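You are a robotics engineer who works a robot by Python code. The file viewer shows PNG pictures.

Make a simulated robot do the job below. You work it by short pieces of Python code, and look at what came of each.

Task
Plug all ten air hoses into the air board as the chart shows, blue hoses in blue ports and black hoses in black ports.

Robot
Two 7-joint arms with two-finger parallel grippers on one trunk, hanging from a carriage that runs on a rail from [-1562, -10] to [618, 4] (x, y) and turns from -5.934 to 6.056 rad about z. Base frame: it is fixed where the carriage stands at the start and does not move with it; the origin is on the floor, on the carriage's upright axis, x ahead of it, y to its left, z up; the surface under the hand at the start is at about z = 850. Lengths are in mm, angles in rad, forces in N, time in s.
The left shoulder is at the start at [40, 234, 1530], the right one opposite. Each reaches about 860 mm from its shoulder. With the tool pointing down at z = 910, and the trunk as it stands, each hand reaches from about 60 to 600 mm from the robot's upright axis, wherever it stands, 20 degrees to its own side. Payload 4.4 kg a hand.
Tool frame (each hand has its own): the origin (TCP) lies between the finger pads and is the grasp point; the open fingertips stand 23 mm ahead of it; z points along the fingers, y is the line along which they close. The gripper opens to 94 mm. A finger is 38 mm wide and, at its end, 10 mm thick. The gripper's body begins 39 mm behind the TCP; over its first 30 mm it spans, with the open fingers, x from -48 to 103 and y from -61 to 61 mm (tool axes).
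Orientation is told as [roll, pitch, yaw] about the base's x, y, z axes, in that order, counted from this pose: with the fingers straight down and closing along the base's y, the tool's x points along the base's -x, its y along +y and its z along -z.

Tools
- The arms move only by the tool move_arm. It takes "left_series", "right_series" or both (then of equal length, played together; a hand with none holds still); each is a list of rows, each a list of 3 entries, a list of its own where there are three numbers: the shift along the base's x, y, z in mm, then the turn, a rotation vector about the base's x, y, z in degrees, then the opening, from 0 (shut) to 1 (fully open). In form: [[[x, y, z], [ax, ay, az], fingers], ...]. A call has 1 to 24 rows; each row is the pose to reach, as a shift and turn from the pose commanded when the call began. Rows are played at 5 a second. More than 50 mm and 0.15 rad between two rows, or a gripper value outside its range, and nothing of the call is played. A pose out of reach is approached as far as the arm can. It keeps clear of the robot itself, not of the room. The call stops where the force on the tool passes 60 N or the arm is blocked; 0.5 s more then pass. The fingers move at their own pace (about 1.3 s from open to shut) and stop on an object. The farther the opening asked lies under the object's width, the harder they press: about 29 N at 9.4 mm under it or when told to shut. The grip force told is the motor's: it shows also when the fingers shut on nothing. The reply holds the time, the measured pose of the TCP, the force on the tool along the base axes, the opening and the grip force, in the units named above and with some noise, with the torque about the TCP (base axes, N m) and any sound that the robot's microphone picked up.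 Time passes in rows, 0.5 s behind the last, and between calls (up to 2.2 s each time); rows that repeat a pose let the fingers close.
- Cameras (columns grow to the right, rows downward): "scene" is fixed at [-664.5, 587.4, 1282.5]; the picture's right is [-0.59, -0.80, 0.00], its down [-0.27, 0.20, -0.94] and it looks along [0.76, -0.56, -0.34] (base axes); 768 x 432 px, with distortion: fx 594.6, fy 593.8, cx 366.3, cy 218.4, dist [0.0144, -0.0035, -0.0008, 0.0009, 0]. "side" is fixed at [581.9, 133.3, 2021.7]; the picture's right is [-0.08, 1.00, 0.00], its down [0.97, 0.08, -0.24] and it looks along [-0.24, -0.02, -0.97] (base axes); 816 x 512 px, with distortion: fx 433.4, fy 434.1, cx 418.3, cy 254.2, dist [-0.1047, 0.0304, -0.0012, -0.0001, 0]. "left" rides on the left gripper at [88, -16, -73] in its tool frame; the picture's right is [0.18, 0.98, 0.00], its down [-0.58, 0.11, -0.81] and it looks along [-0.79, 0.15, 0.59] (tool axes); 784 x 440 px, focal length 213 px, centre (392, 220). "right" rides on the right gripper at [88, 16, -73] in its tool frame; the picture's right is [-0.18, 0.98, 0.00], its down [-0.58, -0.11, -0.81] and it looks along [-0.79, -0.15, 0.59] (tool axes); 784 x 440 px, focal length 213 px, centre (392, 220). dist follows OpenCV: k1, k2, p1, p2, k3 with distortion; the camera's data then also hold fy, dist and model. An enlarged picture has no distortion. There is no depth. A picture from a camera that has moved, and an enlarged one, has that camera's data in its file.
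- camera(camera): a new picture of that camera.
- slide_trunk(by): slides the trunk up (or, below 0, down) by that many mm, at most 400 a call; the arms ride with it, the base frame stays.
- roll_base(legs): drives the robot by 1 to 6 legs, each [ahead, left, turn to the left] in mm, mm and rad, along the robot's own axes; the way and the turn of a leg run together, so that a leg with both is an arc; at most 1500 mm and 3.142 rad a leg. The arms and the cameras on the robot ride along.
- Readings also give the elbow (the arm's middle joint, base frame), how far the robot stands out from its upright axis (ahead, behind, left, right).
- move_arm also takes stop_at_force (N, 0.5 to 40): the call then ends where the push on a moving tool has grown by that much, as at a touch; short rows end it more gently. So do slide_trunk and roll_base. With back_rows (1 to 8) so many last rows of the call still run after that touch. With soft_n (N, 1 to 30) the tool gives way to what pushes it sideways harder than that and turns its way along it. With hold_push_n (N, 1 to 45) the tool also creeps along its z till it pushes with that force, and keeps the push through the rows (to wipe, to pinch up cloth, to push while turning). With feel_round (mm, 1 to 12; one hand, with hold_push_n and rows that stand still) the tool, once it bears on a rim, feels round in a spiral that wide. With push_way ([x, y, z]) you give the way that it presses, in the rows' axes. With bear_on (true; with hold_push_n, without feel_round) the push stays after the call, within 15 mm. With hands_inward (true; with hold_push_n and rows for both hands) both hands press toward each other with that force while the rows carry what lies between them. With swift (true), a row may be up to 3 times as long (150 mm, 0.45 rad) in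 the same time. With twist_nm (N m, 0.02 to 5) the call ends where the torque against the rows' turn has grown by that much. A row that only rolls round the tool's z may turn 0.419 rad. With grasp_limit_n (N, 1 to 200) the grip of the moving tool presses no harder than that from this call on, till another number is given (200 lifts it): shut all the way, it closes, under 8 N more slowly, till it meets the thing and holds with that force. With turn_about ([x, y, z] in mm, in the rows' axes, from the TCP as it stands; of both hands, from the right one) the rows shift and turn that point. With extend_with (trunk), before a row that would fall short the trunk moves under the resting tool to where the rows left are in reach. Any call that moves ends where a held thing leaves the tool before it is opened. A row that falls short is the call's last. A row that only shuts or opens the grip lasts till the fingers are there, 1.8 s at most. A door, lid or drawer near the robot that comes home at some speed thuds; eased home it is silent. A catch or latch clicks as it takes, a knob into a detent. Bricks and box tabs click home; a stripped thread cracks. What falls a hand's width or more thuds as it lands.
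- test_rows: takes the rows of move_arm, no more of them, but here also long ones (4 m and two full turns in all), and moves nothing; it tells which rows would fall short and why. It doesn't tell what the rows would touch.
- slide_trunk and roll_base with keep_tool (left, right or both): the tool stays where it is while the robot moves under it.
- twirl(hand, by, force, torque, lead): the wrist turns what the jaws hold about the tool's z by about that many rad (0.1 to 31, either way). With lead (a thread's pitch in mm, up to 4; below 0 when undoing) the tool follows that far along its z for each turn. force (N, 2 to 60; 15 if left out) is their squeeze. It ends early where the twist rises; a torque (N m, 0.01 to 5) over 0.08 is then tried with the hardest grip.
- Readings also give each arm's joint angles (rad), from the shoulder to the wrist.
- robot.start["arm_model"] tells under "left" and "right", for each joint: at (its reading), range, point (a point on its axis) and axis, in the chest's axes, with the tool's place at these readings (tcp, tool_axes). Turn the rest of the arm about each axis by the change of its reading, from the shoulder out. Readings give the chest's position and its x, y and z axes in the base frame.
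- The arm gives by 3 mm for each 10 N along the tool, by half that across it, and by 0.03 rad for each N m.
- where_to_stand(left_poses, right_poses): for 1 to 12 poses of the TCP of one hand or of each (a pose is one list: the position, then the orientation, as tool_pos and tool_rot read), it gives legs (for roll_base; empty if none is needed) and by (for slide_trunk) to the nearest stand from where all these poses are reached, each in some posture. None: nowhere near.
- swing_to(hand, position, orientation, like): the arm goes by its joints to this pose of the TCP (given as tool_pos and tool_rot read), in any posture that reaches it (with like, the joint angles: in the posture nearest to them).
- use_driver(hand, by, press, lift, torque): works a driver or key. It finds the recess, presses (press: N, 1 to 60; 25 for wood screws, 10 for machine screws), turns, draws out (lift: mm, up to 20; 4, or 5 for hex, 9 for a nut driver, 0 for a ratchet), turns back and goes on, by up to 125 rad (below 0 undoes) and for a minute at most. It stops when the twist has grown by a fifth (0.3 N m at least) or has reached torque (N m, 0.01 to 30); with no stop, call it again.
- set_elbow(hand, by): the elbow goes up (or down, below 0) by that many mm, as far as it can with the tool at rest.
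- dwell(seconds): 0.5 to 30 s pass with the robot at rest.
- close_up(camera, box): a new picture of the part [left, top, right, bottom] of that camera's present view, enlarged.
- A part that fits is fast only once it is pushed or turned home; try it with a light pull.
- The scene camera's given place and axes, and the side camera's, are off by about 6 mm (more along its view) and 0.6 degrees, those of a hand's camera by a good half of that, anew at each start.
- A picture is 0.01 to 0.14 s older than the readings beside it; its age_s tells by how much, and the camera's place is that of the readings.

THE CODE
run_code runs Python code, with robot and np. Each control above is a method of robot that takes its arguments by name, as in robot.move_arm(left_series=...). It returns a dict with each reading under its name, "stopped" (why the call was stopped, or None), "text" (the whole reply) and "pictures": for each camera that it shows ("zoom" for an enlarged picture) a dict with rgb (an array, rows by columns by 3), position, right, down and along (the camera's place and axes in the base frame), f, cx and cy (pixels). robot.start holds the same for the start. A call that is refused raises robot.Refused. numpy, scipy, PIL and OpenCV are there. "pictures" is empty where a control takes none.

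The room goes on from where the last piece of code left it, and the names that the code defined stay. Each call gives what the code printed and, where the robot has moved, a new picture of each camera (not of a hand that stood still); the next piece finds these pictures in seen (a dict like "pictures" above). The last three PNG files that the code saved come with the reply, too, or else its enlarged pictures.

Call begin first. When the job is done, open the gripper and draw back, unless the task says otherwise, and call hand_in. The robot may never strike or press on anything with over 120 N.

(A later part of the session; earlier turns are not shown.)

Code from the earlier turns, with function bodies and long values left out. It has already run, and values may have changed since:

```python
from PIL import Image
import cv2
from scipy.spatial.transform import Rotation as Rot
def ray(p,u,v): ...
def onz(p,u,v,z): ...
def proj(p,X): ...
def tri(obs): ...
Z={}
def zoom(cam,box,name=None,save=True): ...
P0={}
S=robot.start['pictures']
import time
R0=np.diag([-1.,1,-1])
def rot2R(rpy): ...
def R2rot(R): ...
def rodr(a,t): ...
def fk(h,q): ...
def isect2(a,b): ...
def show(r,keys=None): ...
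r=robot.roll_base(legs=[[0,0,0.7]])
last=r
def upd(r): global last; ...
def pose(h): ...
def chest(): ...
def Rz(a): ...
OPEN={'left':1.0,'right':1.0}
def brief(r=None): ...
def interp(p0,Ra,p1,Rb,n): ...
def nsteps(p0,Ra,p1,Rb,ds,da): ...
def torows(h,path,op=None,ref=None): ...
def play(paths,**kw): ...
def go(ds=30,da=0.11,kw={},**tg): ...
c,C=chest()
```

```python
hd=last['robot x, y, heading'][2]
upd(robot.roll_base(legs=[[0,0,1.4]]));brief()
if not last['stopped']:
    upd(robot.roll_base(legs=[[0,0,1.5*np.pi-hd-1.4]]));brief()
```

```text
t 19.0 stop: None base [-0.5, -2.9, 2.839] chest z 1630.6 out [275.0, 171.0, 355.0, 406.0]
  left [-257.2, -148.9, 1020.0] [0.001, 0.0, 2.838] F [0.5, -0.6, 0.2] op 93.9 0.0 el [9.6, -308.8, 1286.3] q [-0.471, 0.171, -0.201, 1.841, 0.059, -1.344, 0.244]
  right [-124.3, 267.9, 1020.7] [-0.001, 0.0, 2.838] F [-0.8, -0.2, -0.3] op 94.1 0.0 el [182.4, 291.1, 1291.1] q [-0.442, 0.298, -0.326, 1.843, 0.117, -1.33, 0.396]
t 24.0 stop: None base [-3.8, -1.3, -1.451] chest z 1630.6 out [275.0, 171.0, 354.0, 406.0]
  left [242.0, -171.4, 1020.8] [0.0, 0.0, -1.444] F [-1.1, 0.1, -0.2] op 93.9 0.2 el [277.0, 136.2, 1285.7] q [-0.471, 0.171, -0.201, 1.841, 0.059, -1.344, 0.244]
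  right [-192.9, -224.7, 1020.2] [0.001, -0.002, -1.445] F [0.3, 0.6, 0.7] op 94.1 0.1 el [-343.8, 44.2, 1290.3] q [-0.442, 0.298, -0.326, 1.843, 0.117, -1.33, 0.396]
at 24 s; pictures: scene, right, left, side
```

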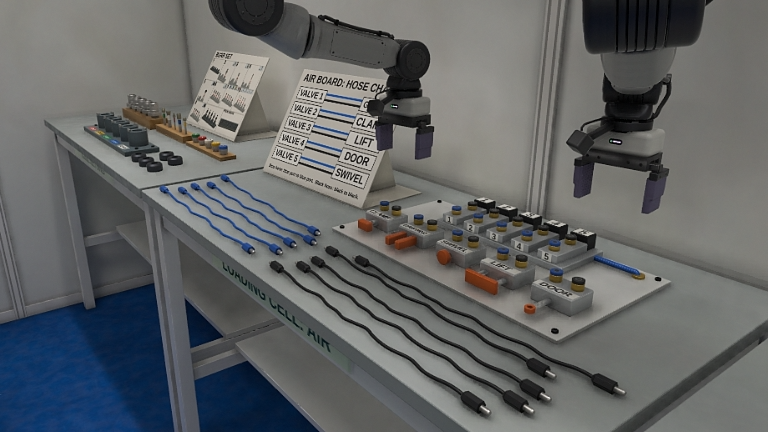

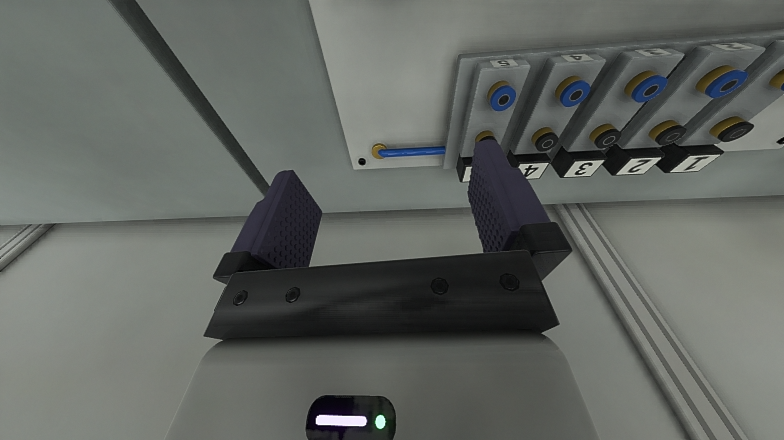

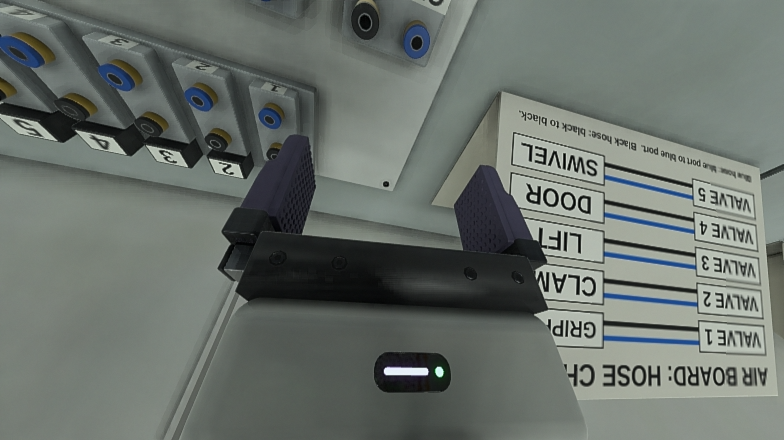

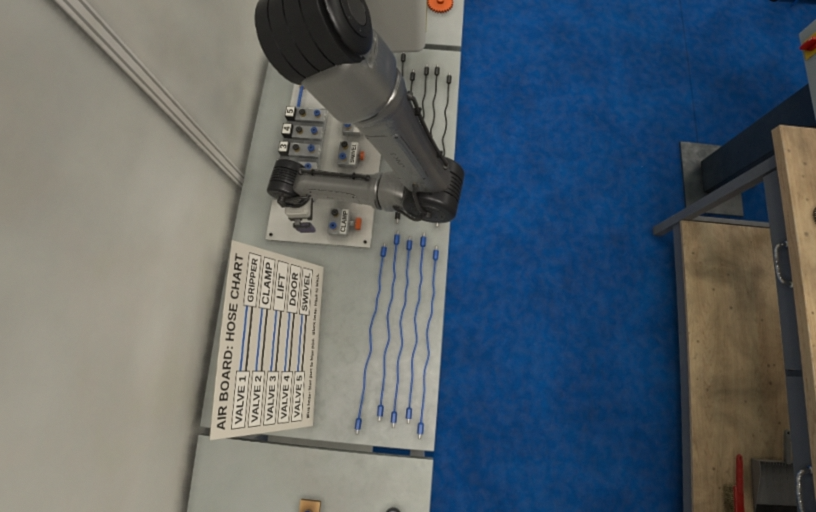

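```python
upd(robot.roll_base(legs=[[0,0,(-np.pi/2-last['robot x, y, heading'][2])/1.035]]));brief()
def zoomat(cam,X,hw,name=None,pic=None,save=True):
    p=pic or robot.camera(camera=cam)['pictures'][cam]
    u,v=proj(p,X);H,W=p['rgb'].shape[:2];hh=hw*H/W
    u=np.clip(u,hw,W-hw);v=np.clip(v,hh,H-hh)
    return zoom(cam,[round(u-hw),round(v-hh),round(u+hw),round(v+hh)],name,save)
t=time.time()
zoomat('left',(P0['cb']+P0['ck'])/2,66,'d');zoomat('right',(P0['b5']+P0['k4'])/2,66,'e');print(time.time()-t)
pl=robot.camera(camera='left')['pictures']['left'];pr=robot.camera(camera='right')['pictures']['right']
zoom('right',[500,180,784,440],'f')
for h,p in(('left',pl),('right',pr)):
    T,R=pose(h);print(R.T@(p['position']-T),R.T@p['right'],R.T@p['down'],R.T@p['along'])
```

```text
t 24.9 stop: None base [2.0, -1.1, -1.564] chest z 1630.6 out [275.0, 171.0, 354.0, 406.0]
  left [220.0, -198.5, 1020.7] [0.0, 0.001, -1.56] F [-0.6, 0.3, -0.6] op 93.9 0.0 el [291.6, 104.2, 1286.2] q [-0.471, 0.171, -0.201, 1.84, 0.058, -1.346, 0.244]
  right [-217.9, -200.3, 1021.2] [0.0, 0.0, -1.563] F [0.6, 0.0, -0.1] op 94.1 0.0 el [-337.5, 82.7, 1291.0] q [-0.442, 0.298, -0.326, 1.843, 0.119, -1.328, 0.396]
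5.322111368179321
[ 86.65 -15.57 -72.31] [0.18 0.98 0.  ] [-0.58  0.11 -0.81] [-0.79  0.15  0.59]
[ 85.98  16.17 -71.  ] [-0.18  0.98 -0.  ] [-0.58 -0.11 -0.81] [-0.79 -0.15  0.59]
at 25 s; pictures: scene, right, left, side, d.png, e.png, f.png
```

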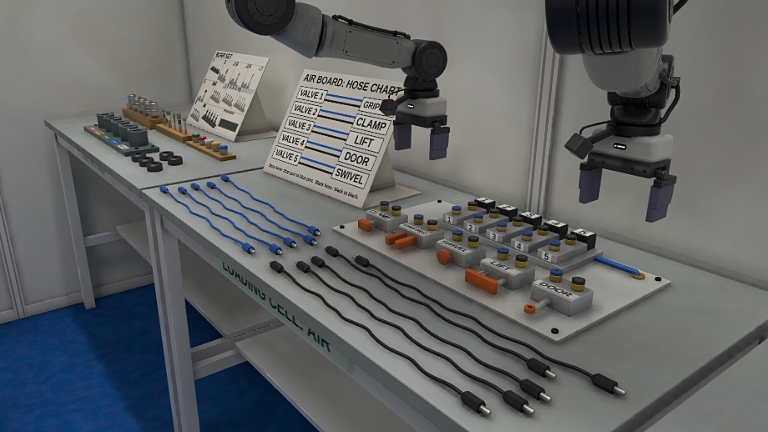

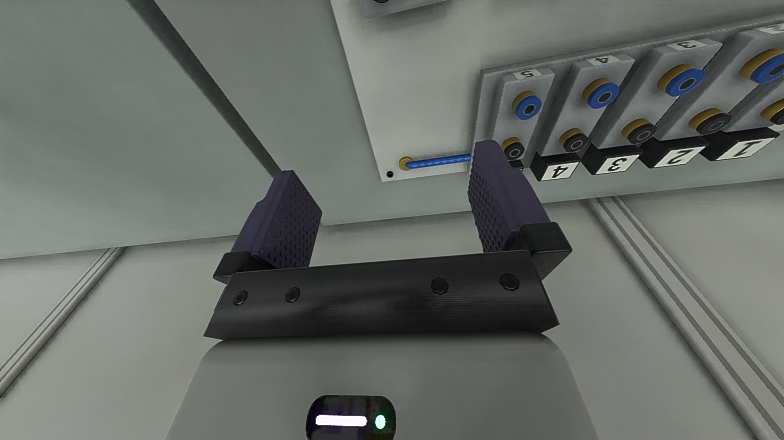

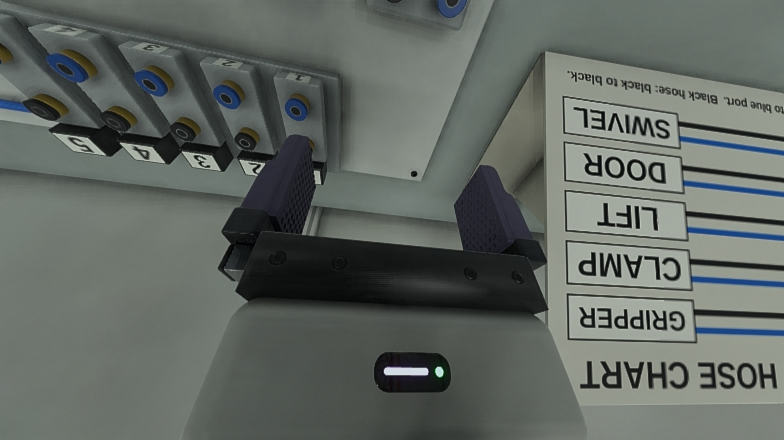

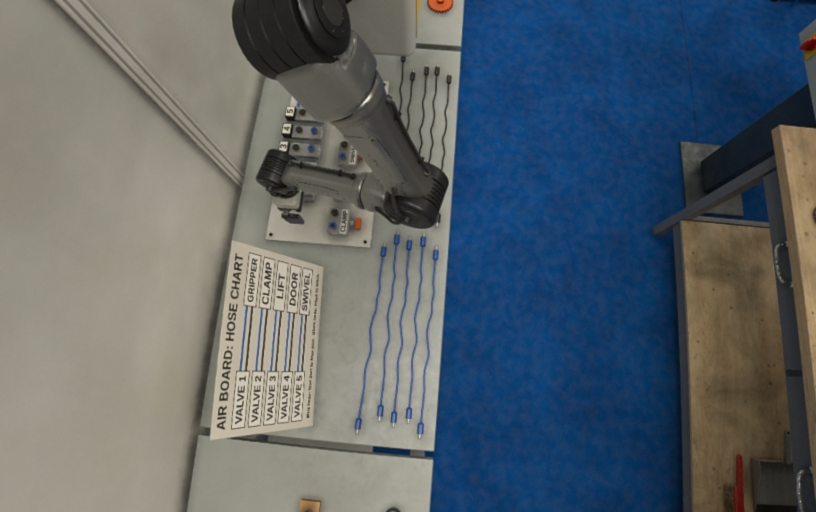

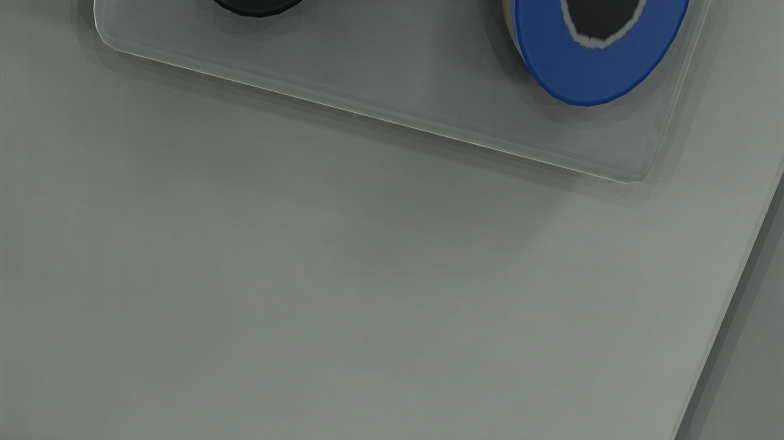

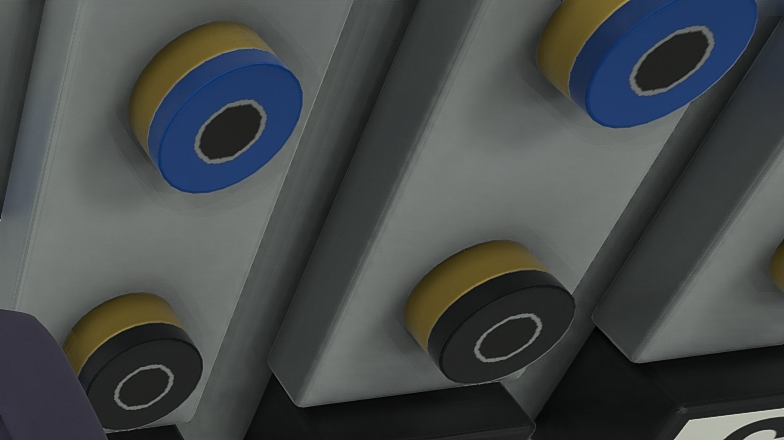

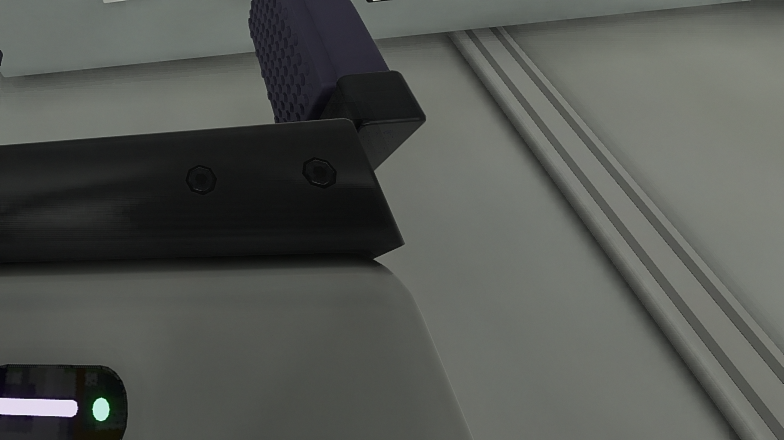

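```python
def projN(p,X):
    X=np.asarray(X,float)-p['position']
    c0,c1,c2=X@p['right'],X@p['down'],X@p['along']
    x,y=c0/c2,c1/c2
    if 'dist' in p and p['dist'] is not None:
        k1,k2,p1,p2,k3=p['dist']; r2=x*x+y*y; k=1+k1*r2+k2*r2*r2
        x,y=x*k+2*p1*x*y+p2*(r2+2*x*x),y*k+p1*(r2+2*y*y)+2*p2*x*y
    return np.stack([p['cx']+p['f']*x,p['cy']+p.get('fy',p['f'])*y],-1)
def ortho(p,X,hw,res=0.1,ex=(1,0,0),ey=(0,-1,0),hh=None):
    hh=hh or hw
    a=np.arange(-round(hw/res),round(hw/res)+1)*res;b=np.arange(-round(hh/res),round(hh/res)+1)*res
    G=np.array(X,float)+a[None,:,None]*np.array(ex,float)+b[:,None,None]*np.array(ey,float)
    uv=projN(p,G).astype(np.float32)
    return cv2.remap(np.ascontiguousarray(p['rgb']),uv[...,0],uv[...,1],cv2.INTER_LINEAR)
def ringfind(p,X,hw=20,res=0.1):
    im=ortho(p,X,hw,res);g=im.min(2).astype(np.float32)
    best=None
    for r0 in(3.9,4.1,4.3,4.5):
        n=int(7.5/res);yy,xx=np.mgrid[-n:n+1,-n:n+1]*res;rr=np.hypot(xx,yy)
        T=np.exp(-((rr-r0)/0.5)**2).astype(np.float32)
        m=cv2.matchTemplate(g,T,cv2.TM_CCOEFF_NORMED);_,s,_,l=cv2.minMaxLoc(m)
        if best is None or s>best[0]: best=(s,l,r0,n)
    s,l,r0,n=best;c=np.array(l)+n
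    Y=np.array(X,float)+[(c[0]*res-hw),-(c[1]*res-hw),0]
    im=im.copy();cv2.circle(im,tuple(int(v) for v in c),int(r0/res),(255,0,0),1)
    return Y,s,r0,im
ims=[]
for k in('b5','k5','b4','k4'):
    Y,s,r0,im=ringfind(Z['e'],P0[k]);print(k,Y,Y-P0[k],s,r0);ims.append(im)
Image.fromarray(np.hstack(ims)).save('d.png')
ims=[]
for k in('b5','k5','b4','k4'):
    Y,s,r0,im=ringfind(pr,P0[k]);print(k,Y,Y-P0[k],s,r0);ims.append(im)
Image.fromarray(np.hstack(ims)).save('e.png')
for k in('b1','b2','b3','k3','k2'):
    Y,s,r0,im=ringfind(pl,P0[k]);print(k,Y,Y-P0[k],s,r0)
print({k:v for k,v in Z['e'].items() if k!='rgb'})
print(isect2(ray(pr,600,205),ray(S['scene'],541,150)),isect2(ray(pr,720,350),ray(S['scene'],547,60)),isect2(ray(pr,720,350),ray(S['side'],100,66)))
```

```text
b5 [-101.8  -225.62  906.53] [ 0.2 -3.2  0. ] 0.7964120507240295 4.3
k5 [-102.07 -270.45  906.95] [-0.3 -3.4  0. ] 0.8222733736038208 4.3
b4 [ -43.29 -226.38  905.74] [ 0.1 -3.8  0. ] 0.8386098742485046 4.3
k4 [ -44.61 -270.44  907.41] [-0.9 -4.   0. ] 0.8439346551895142 4.3
b5 [-102.4  -225.12  906.53] [-0.4 -2.7  0. ] 0.6702558994293213 4.3
k5 [-102.67 -269.75  906.95] [-0.9 -2.7  0. ] 0.6985287666320801 4.3
b4 [ -43.69 -225.98  905.74] [-0.3 -3.4  0. ] 0.8018483519554138 4.3
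k4 [ -45.21 -269.84  907.41] [-1.5 -3.4  0. ] 0.7950577139854431 4.3
b1 [ 138.98 -219.8   906.74] [8.5 2.3 0. ] 0.531974196434021 4.1
b2 [  84.16 -219.88  906.99] [12.5  1.8  0. ] 0.49297794699668884 4.1
b3 [   2.66 -223.5   906.28] [-10.9  -1.2   0. ] 0.2387201339006424 3.9
k3 [  24.12 -269.14  906.57] [10.3 -2.   0. ] 0.30286353826522827 4.3
k2 [  84.52 -262.37  907.04] [12.5  4.7  0. ] 0.5623236298561096 4.1
{'position': array([-202.4, -114.2, 1092.2]), 'right': array([ 0.98, -0.18,  0.  ]), 'down': array([-0.1 , -0.58,  0.81]), 'along': array([-0.14, -0.79, -0.59]), 'f': 1250.4, 'cx': -576.0, 'cy': 780.3, 'age_s': 0.134}
[ 193.15 -556.59] [ 182.89 -531.51] [ 128.94 -473.08]
at 25 s; pictures: d.png, e.png
```

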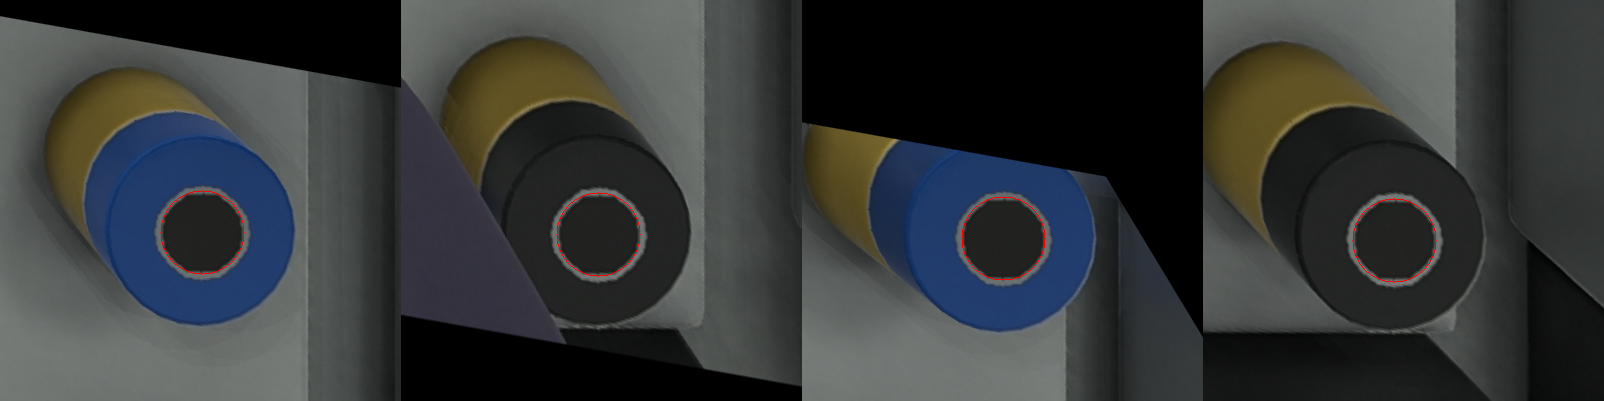

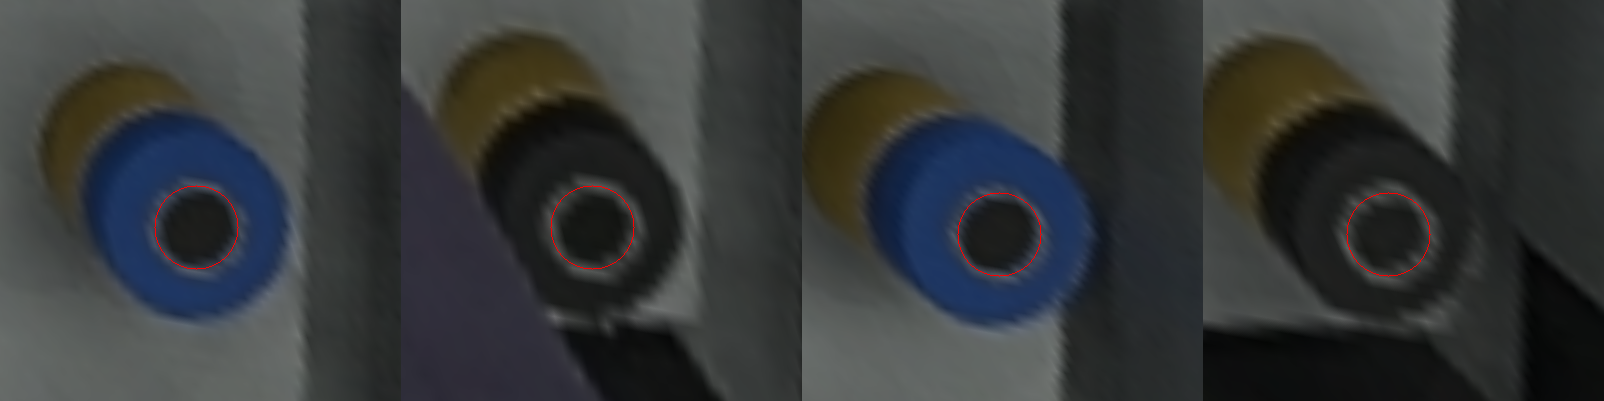

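```python
def Rt(phi,beta):
    ph,b=np.radians(phi),np.radians(beta);g=np.array([np.cos(ph),np.sin(ph),0]);dn=np.array([0,0,-1.])
    z=-g*np.sin(b)+dn*np.cos(b);x=g*np.cos(b)+dn*np.sin(b)
    return np.array([x,np.cross(z,x),z]).T
def half(p):
    q=dict(p)
    if 'dist' not in p: q['cx']=p['cx']-0.5;q['cy']=p['cy']-0.5
    return q
VIEWS=[]
def survey(h,PP=None,corr=lambda p,h:p,hw=22):
    PP=PP or P0
    p=corr(half(robot.camera(camera=h)['pictures'][h]),h);T,R=pose(h);obs={};zs=[]
    for k,X in PP.items():
        d=X-p['position']
        if d@p['along']<30 or np.linalg.norm(d)>400 or -d[2]/np.linalg.norm(d)<0.4: continue
        u,v=proj(p,X)
        if not(15<u<769 and 12<v<235): continue
        z=None
        for zz in zs:
            a,b=proj(zz[1],X)
            if 70<a<714 and 60<b<380: z=zz;break
        if z is None:
            uu=np.clip(u,98,686);vv=np.clip(v,55,385)
            zr=half(zoom(h,[round(uu-98),round(vv-55),round(uu+98),round(vv+55)]));z=(zr,corr(zr,h));zs.append(z)
        Y,s,r0,im=ringfind(z[1],X,hw=hw,res=0.15)
        if s>0.62:
            a,b=proj(z[1],Y);obs[k]=((a-z[0]['cx'])/z[0]['f'],(b-z[0]['cy'])/z[0]['f'],s,Y)
    raw=half(robot.camera(camera=h)['pictures'][h])
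    VIEWS.append(dict(h=h,T=T,R=R,obs=obs,cam={k:v for k,v in raw.items() if k!='rgb'},q=last[h+'_joint angles'],base=last['robot x, y, heading']))
    print(h,T,len(obs),'cam in tool',R.T@(raw['position']-T),'el',last[h+'_elbow'],'dY',np.mean([o[3]-PP[k] for k,o in obs.items()],0) if obs else None,list(obs))
survey('right');survey('left')
go(right=([-330,-100,1050],Rt(90,0)))
for T,ph,b in [((180,-130,1010),90,-20),((0,-150,1010),90,-20),((-20,-180,1010),10,-20),((130,-180,1010),0,-20),((120,-130,1000),45,10),((60,-190,1000),135,-10)]:
    go(left=(T,Rt(ph,b)))
    if last['stopped']: break
    survey('left')
brief()
```

```text
right [-217.9 -200.3 1021.2] 7 cam in tool [ 85.98  16.17 -71.  ] el [-337.5, 82.7, 1291.0] dY [ 0.07 -4.01  0.  ] ['k2', 'b3', 'k3', 'b4', 'k4', 'b5', 'k5']
left [ 220.  -198.5 1020.7] 3 cam in tool [ 86.65 -15.57 -72.31] el [291.6, 104.2, 1286.2] dY [11.45  2.3   0.  ] ['b1', 'b2', 'k2']
left [ 179.8 -126.9 1010.6] 8 cam in tool [ 86.72 -15.21 -71.8 ] el [266.6, 107.3, 1286.3] dY [9.09 2.05 0.  ] ['cb', 'ck', 'gb', 'sb', 'sk', 'lb', 'b1', 'b4']
left [  -1.2 -154.9 1011. ] 12 cam in tool [ 87.14 -17.01 -71.71] el [159.3, 52.9, 1274.4] dY [ 4.35 -0.09  0.  ] ['cb', 'ck', 'gb', 'gk', 'sk', 'lb', 'lk', 'db', 'dk', 'b2', 'b3', 'b4']
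left [ -18.7 -177.9 1008.6] 11 cam in tool [ 86.72 -16.17 -72.54] el [201.9, -41.1, 1255.1] dY [ 7.9  -0.75  0.  ] ['sb', 'sk', 'lb', 'lk', 'b2', 'k2', 'b3', 'k3', 'b4', 'k4', 'b5']
left [ 128.6 -180.1 1008.7] 6 cam in tool [ 89.32 -15.45 -72.59] el [340.2, -27.6, 1271.0] dY [ 7.85 -1.98  0.  ] ['ck', 'gb', 'gk', 'b1', 'k1', 'b2']
left [ 120.9 -130.6 1001.6] 8 cam in tool [ 87.11 -16.82 -72.28] el [357.0, 86.2, 1300.2] dY [9.63 3.66 0.  ] ['gb', 'gk', 'sb', 'b1', 'k2', 'b3', 'k3', 'b4']
left [  60.9 -190.  1000.7] 9 cam in tool [ 86.78 -15.88 -71.11] el [164.6, 79.6, 1282.1] dY [3.33 1.02 0.  ] ['gk', 'sb', 'b1', 'k1', 'b2', 'k2', 'b3', 'b4', 'k4']
t 40.0 stop: None base [2.0, -1.0, -1.562] chest z 1629.7 out [275.0, 249.0, 300.0, 496.0]
  left [60.9, -190.0, 1000.7] [0.002, 0.175, -0.783] F [0.2, -0.5, 1.1] op 93.9 0.0 el [164.6, 79.6, 1282.1] q [-0.417, -0.166, -0.264, 1.644, -0.112, -1.377, 1.0]
  right [-330.5, -101.6, 1051.3] [0.0, 0.0, -1.571] F [1.1, -0.8, 1.2] op 94.1 0.0 el [-422.0, 165.6, 1378.3] q [-0.791, 0.529, -0.127, 2.002, 0.295, -1.129, 0.358]
  >> ["left joints allow a turn about the tool's z of: [5.934, 0.0]"]
at 40 s; pictures: scene, right, left, side, 108_zoom.png, 109_zoom.png, 110_zoom.png
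```

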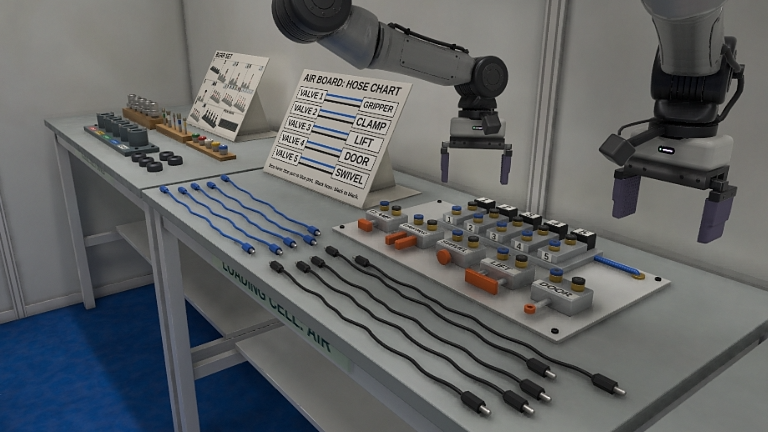

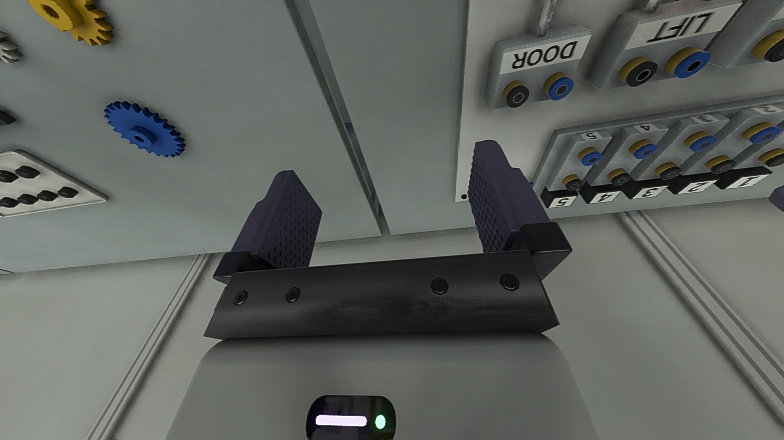

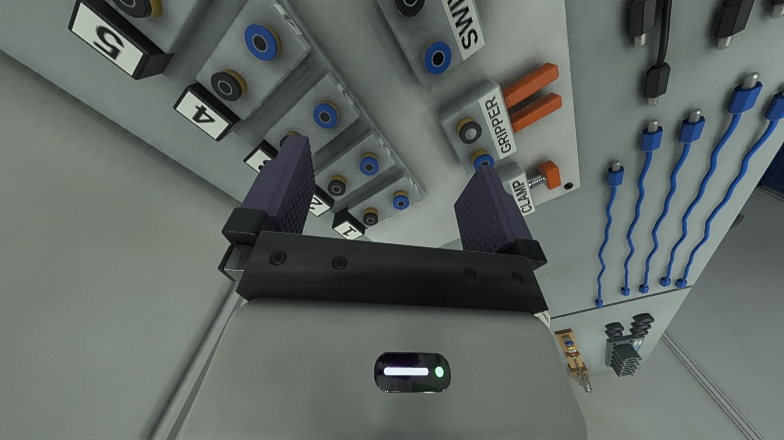

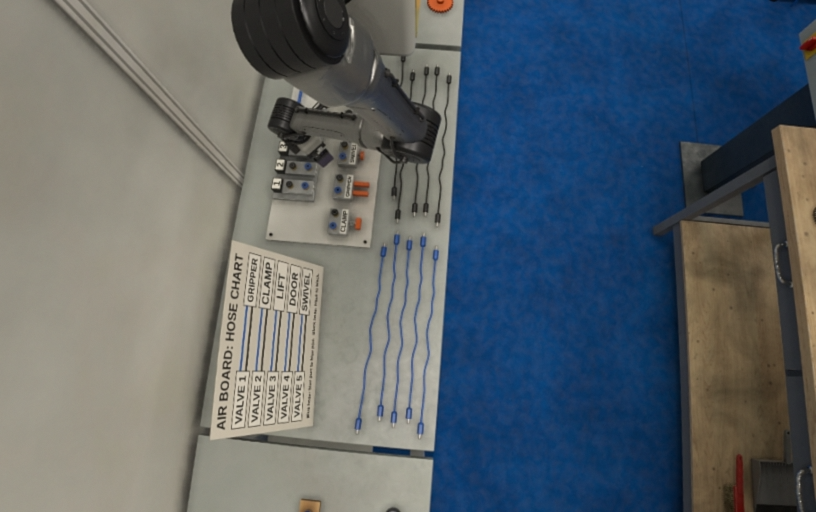

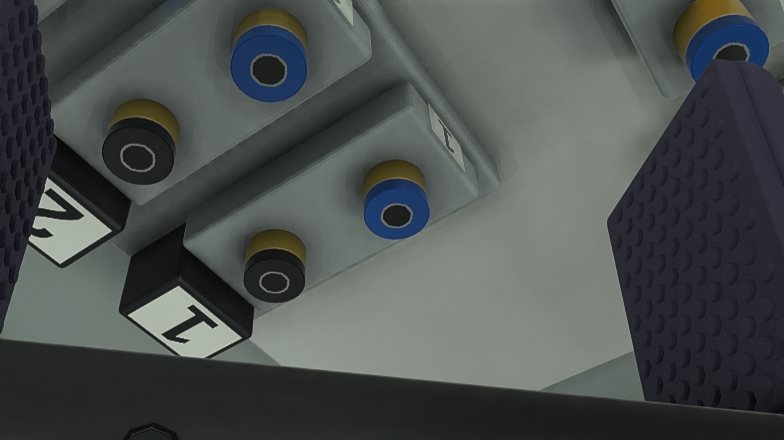

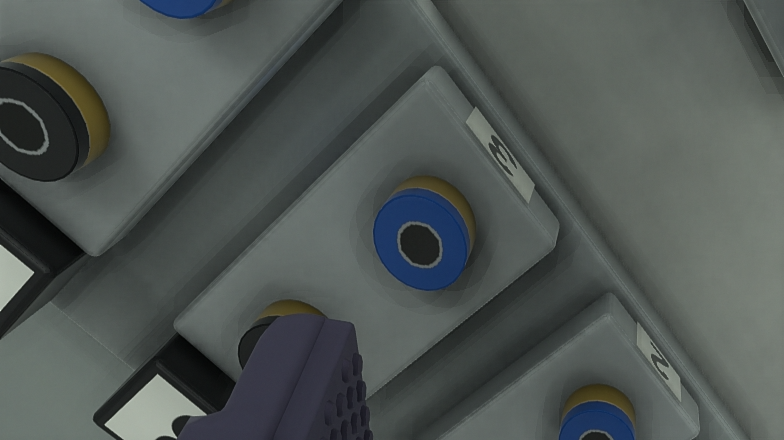

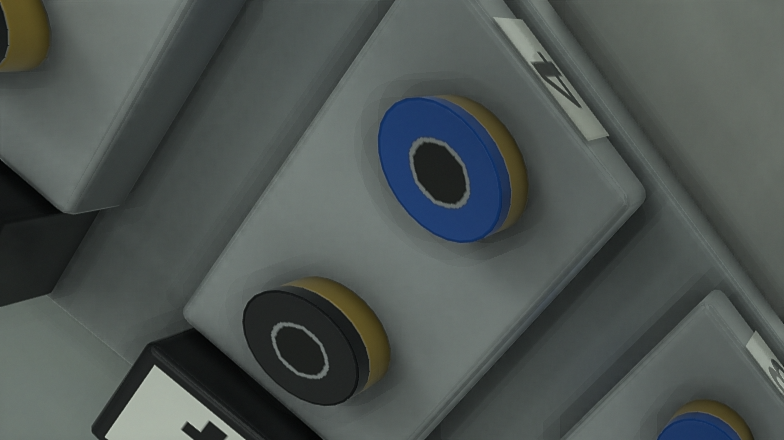

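```python
def camtool(h):
    p=robot.camera(camera=h)['pictures'][h];T,R=pose(h)
    return R.T@(p['position']-T),p['position'],1000*(R.T@p['along'])
def chk(h):
    T,R=pose(h);c,C=chest();p,Rf,_,_=fk(h,last[h+'_joint angles'])
    print(last['time'],T,last[h+'_tool_rot'],'fk-T',C@p+c-T,*camtool(h),last['chest position'],last['robot x, y, heading'])
chk('left')
for i in range(2): upd(robot.dwell(seconds=1));chk('left')
for d in([0,0,0],[30,0,0],[-30,0,0],[0,30,0],[0,-30,0],[0,0,2],[0,0,-2]):
    upd(robot.move_arm(left_series=[[d,[0,0,0],1]]));print(d);chk('left')
    upd(robot.dwell(seconds=1));chk('left')
```

```text
40.0 [  60.9 -190.  1000.7] [0.002, 0.175, -0.783] fk-T [ 0.01  1.7  -0.67] [ 86.78 -15.88 -71.11] [  -2.2 -149.8 1085.8] [-792.25  147.74  592.  ] [0.0, 0.7, 1629.7] [2.0, -1.0, -1.562]
41.0 [  61.1 -190.1 1000.8] [0.002, 0.174, -0.785] fk-T [-0.57  1.91 -0.79] [ 88.37 -16.23 -71.41] [  -3.3 -148.9 1086.4] [-791.89  147.25  592.54] [0.0, 0.7, 1629.6] [2.0, -1.1, -1.562]
42.0 [  61.1 -190.1 1000.8] [0.002, 0.174, -0.785] fk-T [-0.57  1.91 -0.79] [ 88.37 -16.23 -71.41] [  -3.3 -148.9 1086.4] [-791.89  147.25  592.54] [0.0, 0.7, 1629.6] [2.0, -1.1, -1.562]
[0, 0, 0]
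42.2 [  61.1 -190.1 1000.8] [0.002, 0.174, -0.785] fk-T [-0.57  1.91 -0.79] [ 88.37 -16.23 -71.41] [  -3.3 -148.9 1086.4] [-791.89  147.25  592.54] [0.0, 0.7, 1629.6] [2.0, -1.1, -1.562]
43.2 [  61.1 -190.1 1000.8] [0.002, 0.174, -0.785] fk-T [-0.64  1.6  -0.82] [ 88.37 -16.23 -71.41] [  -3.3 -148.9 1086.4] [-791.89  147.25  592.54] [0.0, 0.7, 1629.6] [2.0, -1.1, -1.562]
[30, 0, 0]
43.9 [  91.  -188.2  997.5] [0.0, 0.176, -0.785] fk-T [ 0.53  1.28 -1.3 ] [ 87.   -15.6  -70.35] [  28.1 -147.4 1082. ] [-793.8   147.87  589.92] [-0.2, 0.7, 1629.7] [2.0, -1.1, -1.562]
44.9 [  91.4 -188.4  997.5] [0.002, 0.174, -0.785] fk-T [ 0.52  0.87 -1.66] [ 86.77 -15.53 -70.47] [  28.5 -147.7 1081.9] [-792.93  147.39  591.14] [0.0, 0.7, 1629.6] [2.0, -1.1, -1.562]
[-30, 0, 0]
45.5 [  61.2 -189.7  997.4] [0.002, 0.174, -0.785] fk-T [-0.07  0.44 -0.7 ] [ 87.05 -16.3  -71.64] [  -2.3 -149.5 1083. ] [-792.37  146.97  592.05] [0.2, 0.8, 1629.6] [2.0, -1.0, -1.562]
46.5 [  60.7 -189.6  997.1] [0.002, 0.174, -0.785] fk-T [-0.27  0.31 -0.37] [ 86.99 -16.23 -71.76] [  -2.7 -149.4 1082.8] [-791.87  146.33  592.85] [0.0, 0.7, 1629.6] [2.0, -1.1, -1.562]
[0, 30, 0]
47.1 [  60.7 -159.9  998.1] [0.001, 0.172, -0.787] fk-T [ 0.79 -0.69  0.19] [ 87.6  -16.73 -72.29] [  -3.4 -119.4 1084.3] [-792.56  148.21  591.53] [0.0, 0.4, 1629.6] [2.0, -1.1, -1.562]
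48.1 [  60.2 -158.6  998.2] [0.001, 0.175, -0.785] fk-T [ 0.7   1.03 -1.16] [ 87.45 -16.87 -72.19] [  -3.8 -118.6 1084.5] [-792.5   147.42  591.7 ] [0.0, 0.7, 1629.6] [2.0, -1.1, -1.562]
[0, -30, 0]
48.8 [  61.3 -189.2 1001.1] [0.001, 0.177, -0.785] fk-T [-1.78  0.92 -1.34] [ 88.86 -17.29 -71.89] [  -3.9 -148.6 1087.5] [-793.83  148.2   589.78] [0.0, 0.6, 1629.6] [2.0, -1.1, -1.562]
49.8 [  61.2 -188.9 1001.1] [0.001, 0.175, -0.785] fk-T [-1.53  0.81 -1.4 ] [ 88.72 -17.29 -72.07] [  -4.  -148.3 1087.5] [-792.91  147.77  591.22] [0.0, 0.7, 1629.6] [2.0, -1.1, -1.562]
[0, 0, 2]
50.4 [  60.2 -187.8 1002.6] [0.001, 0.175, -0.785] fk-T [-0.21 -0.01 -1.47] [ 86.67 -18.14 -71.83] [  -4.2 -149.2 1088.4] [-793.23  148.34  590.56] [0.0, 0.7, 1629.6] [2.0, -1.1, -1.562]
51.4 [  60.1 -187.8 1002.5] [0.001, 0.175, -0.785] fk-T [-0.11 -0.01 -1.37] [ 86.75 -18.07 -71.91] [  -4.3 -149.1 1088.4] [-793.04  148.41  590.69] [0.0, 0.7, 1629.6] [2.0, -1.1, -1.562]
[0, 0, -2]
51.9 [  60.5 -190.5  999.1] [0.001, 0.175, -0.785] fk-T [-0.92  1.5   0.6 ] [ 88.75 -16.59 -72.27] [  -4.2 -149.4 1085.7] [-792.77  148.06  591.25] [0.0, 0.7, 1629.6] [2.0, -1.0, -1.562]
52.9 [  60.6 -190.5  999.2] [0.001, 0.175, -0.785] fk-T [-0.71  1.43  0.45] [ 88.75 -16.59 -72.27] [  -4.1 -149.4 1085.8] [-792.97  147.99  591.11] [0.0, 0.7, 1629.6] [2.0, -1.1, -1.562]
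at 53 s; pictures: scene, side
```

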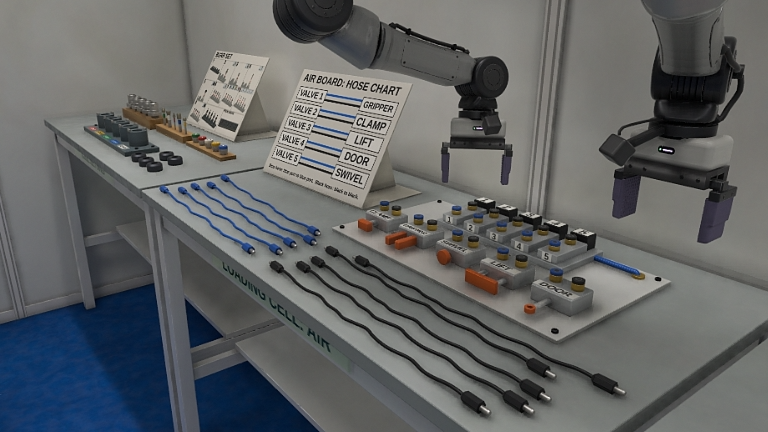

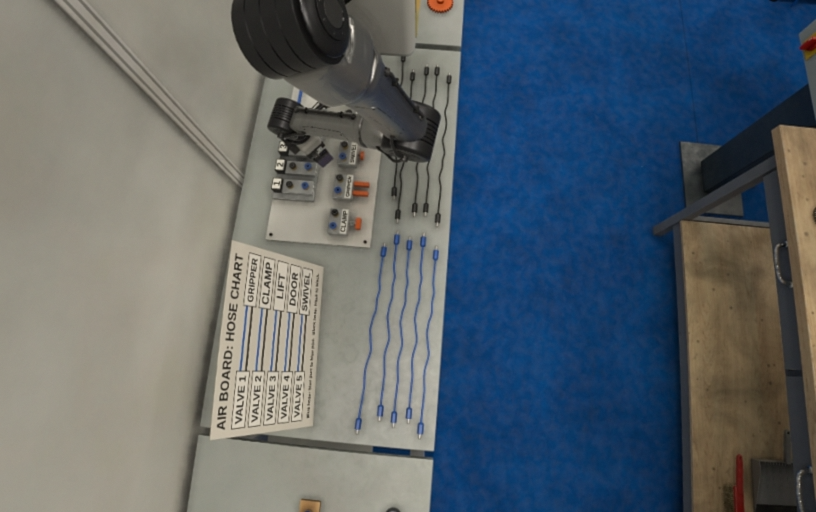

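```python
survey('left')
go(left=([280,-20,1040],Rt(45,0)))
for T,ph,b in [((-160,-130,1010),90,-20),((0,-150,1010),90,-20),((40,-190,1010),170,-20),((-100,-180,1010),180,-20),((-80,-200,1010),215,0),((40,-210,1010),215,0),((-120,-130,1000),135,10)]:
    go(right=(T,Rt(ph,b)))
    if last['stopped']: break
    upd(robot.dwell(seconds=0.5))
    survey('right')
brief()
```

```text
left [  60.6 -190.5  999.2] 8 cam in tool [ 88.75 -16.59 -72.27] el [160.8, 82.2, 1280.9] dY [2.11 2.26 0.  ] ['sb', 'b1', 'k1', 'b2', 'k2', 'b3', 'b4', 'k4']
right [-155.3 -128.8 1009.2] 10 cam in tool [ 85.45  16.26 -72.76] el [-292.0, 85.8, 1282.0] dY [ 1.83 -5.    0.  ] ['gk', 'sb', 'sk', 'lk', 'db', 'dk', 'b1', 'b2', 'b3', 'b5']
right [  -5.8 -151.5 1008.9] 13 cam in tool [ 85.59  16.19 -72.89] el [-190.6, 45.3, 1264.6] dY [-0.78 -4.24  0.  ] ['cb', 'ck', 'gb', 'gk', 'sb', 'sk', 'lb', 'lk', 'db', 'dk', 'b3', 'b4', 'b5']
right [  41.5 -187.4 1009.2] 9 cam in tool [ 86.88  14.73 -74.39] el [-185.8, -68.0, 1259.4] dY [ 4.95 -8.03  0.  ] ['sb', 'sk', 'b1', 'b2', 'k2', 'b3', 'k3', 'b4', 'k4']
right [ -98.3 -183.  1011.3] 8 cam in tool [ 88.54  16.64 -73.93] el [-324.9, -53.9, 1265.7] dY [ 5.19 -6.67  0.  ] ['sk', 'lb', 'lk', 'db', 'b4', 'k4', 'b5', 'k5']
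right [ -81.  -198.8 1008.9] 8 cam in tool [ 88.68  14.28 -72.45] el [-370.8, -94.5, 1283.4] dY [ 4.96 -8.54  0.  ] ['sb', 'sk', 'db', 'b3', 'b4', 'k4', 'b5', 'k5']
right [  39.9 -210.3 1011.8] 9 cam in tool [ 88.64  15.98 -73.06] el [-258.5, -115.6, 1261.2] dY [ 5.62 -6.7   0.  ] ['ck', 'gb', 'gk', 'b1', 'k1', 'b2', 'k2', 'b3', 'k3']
right [-121.3 -130.1  998.5] 12 cam in tool [ 87.09  15.05 -71.32] el [-367.6, 73.3, 1301.6] dY [-0.4  -4.86  0.  ] ['gb', 'lb', 'lk', 'db', 'b2', 'k2', 'b3', 'k3', 'b4', 'k4', 'b5', 'k5']
t 73.8 stop: None base [2.0, -1.0, -1.562] chest z 1629.2 out [275.0, 223.0, 559.0, 449.0]
  left [281.1, -20.7, 1042.4] [0.002, -0.003, -2.361] F [0.0, 0.0, -0.2] op 93.9 0.3 el [476.8, 143.2, 1407.6] q [-0.78, 0.744, -0.557, 2.016, 0.042, -0.993, 0.075]
  right [-121.3, -130.1, 998.5] [-0.011, -0.177, -0.779] F [-0.1, -0.3, 0.2] op 94.1 0.0 el [-367.6, 73.3, 1301.6] q [-0.407, 0.431, -0.798, 1.801, -0.049, -1.042, 0.119]
at 74 s; pictures: scene, right, left, side, 226_zoom.png, 227_zoom.png, 228_zoom.png
```

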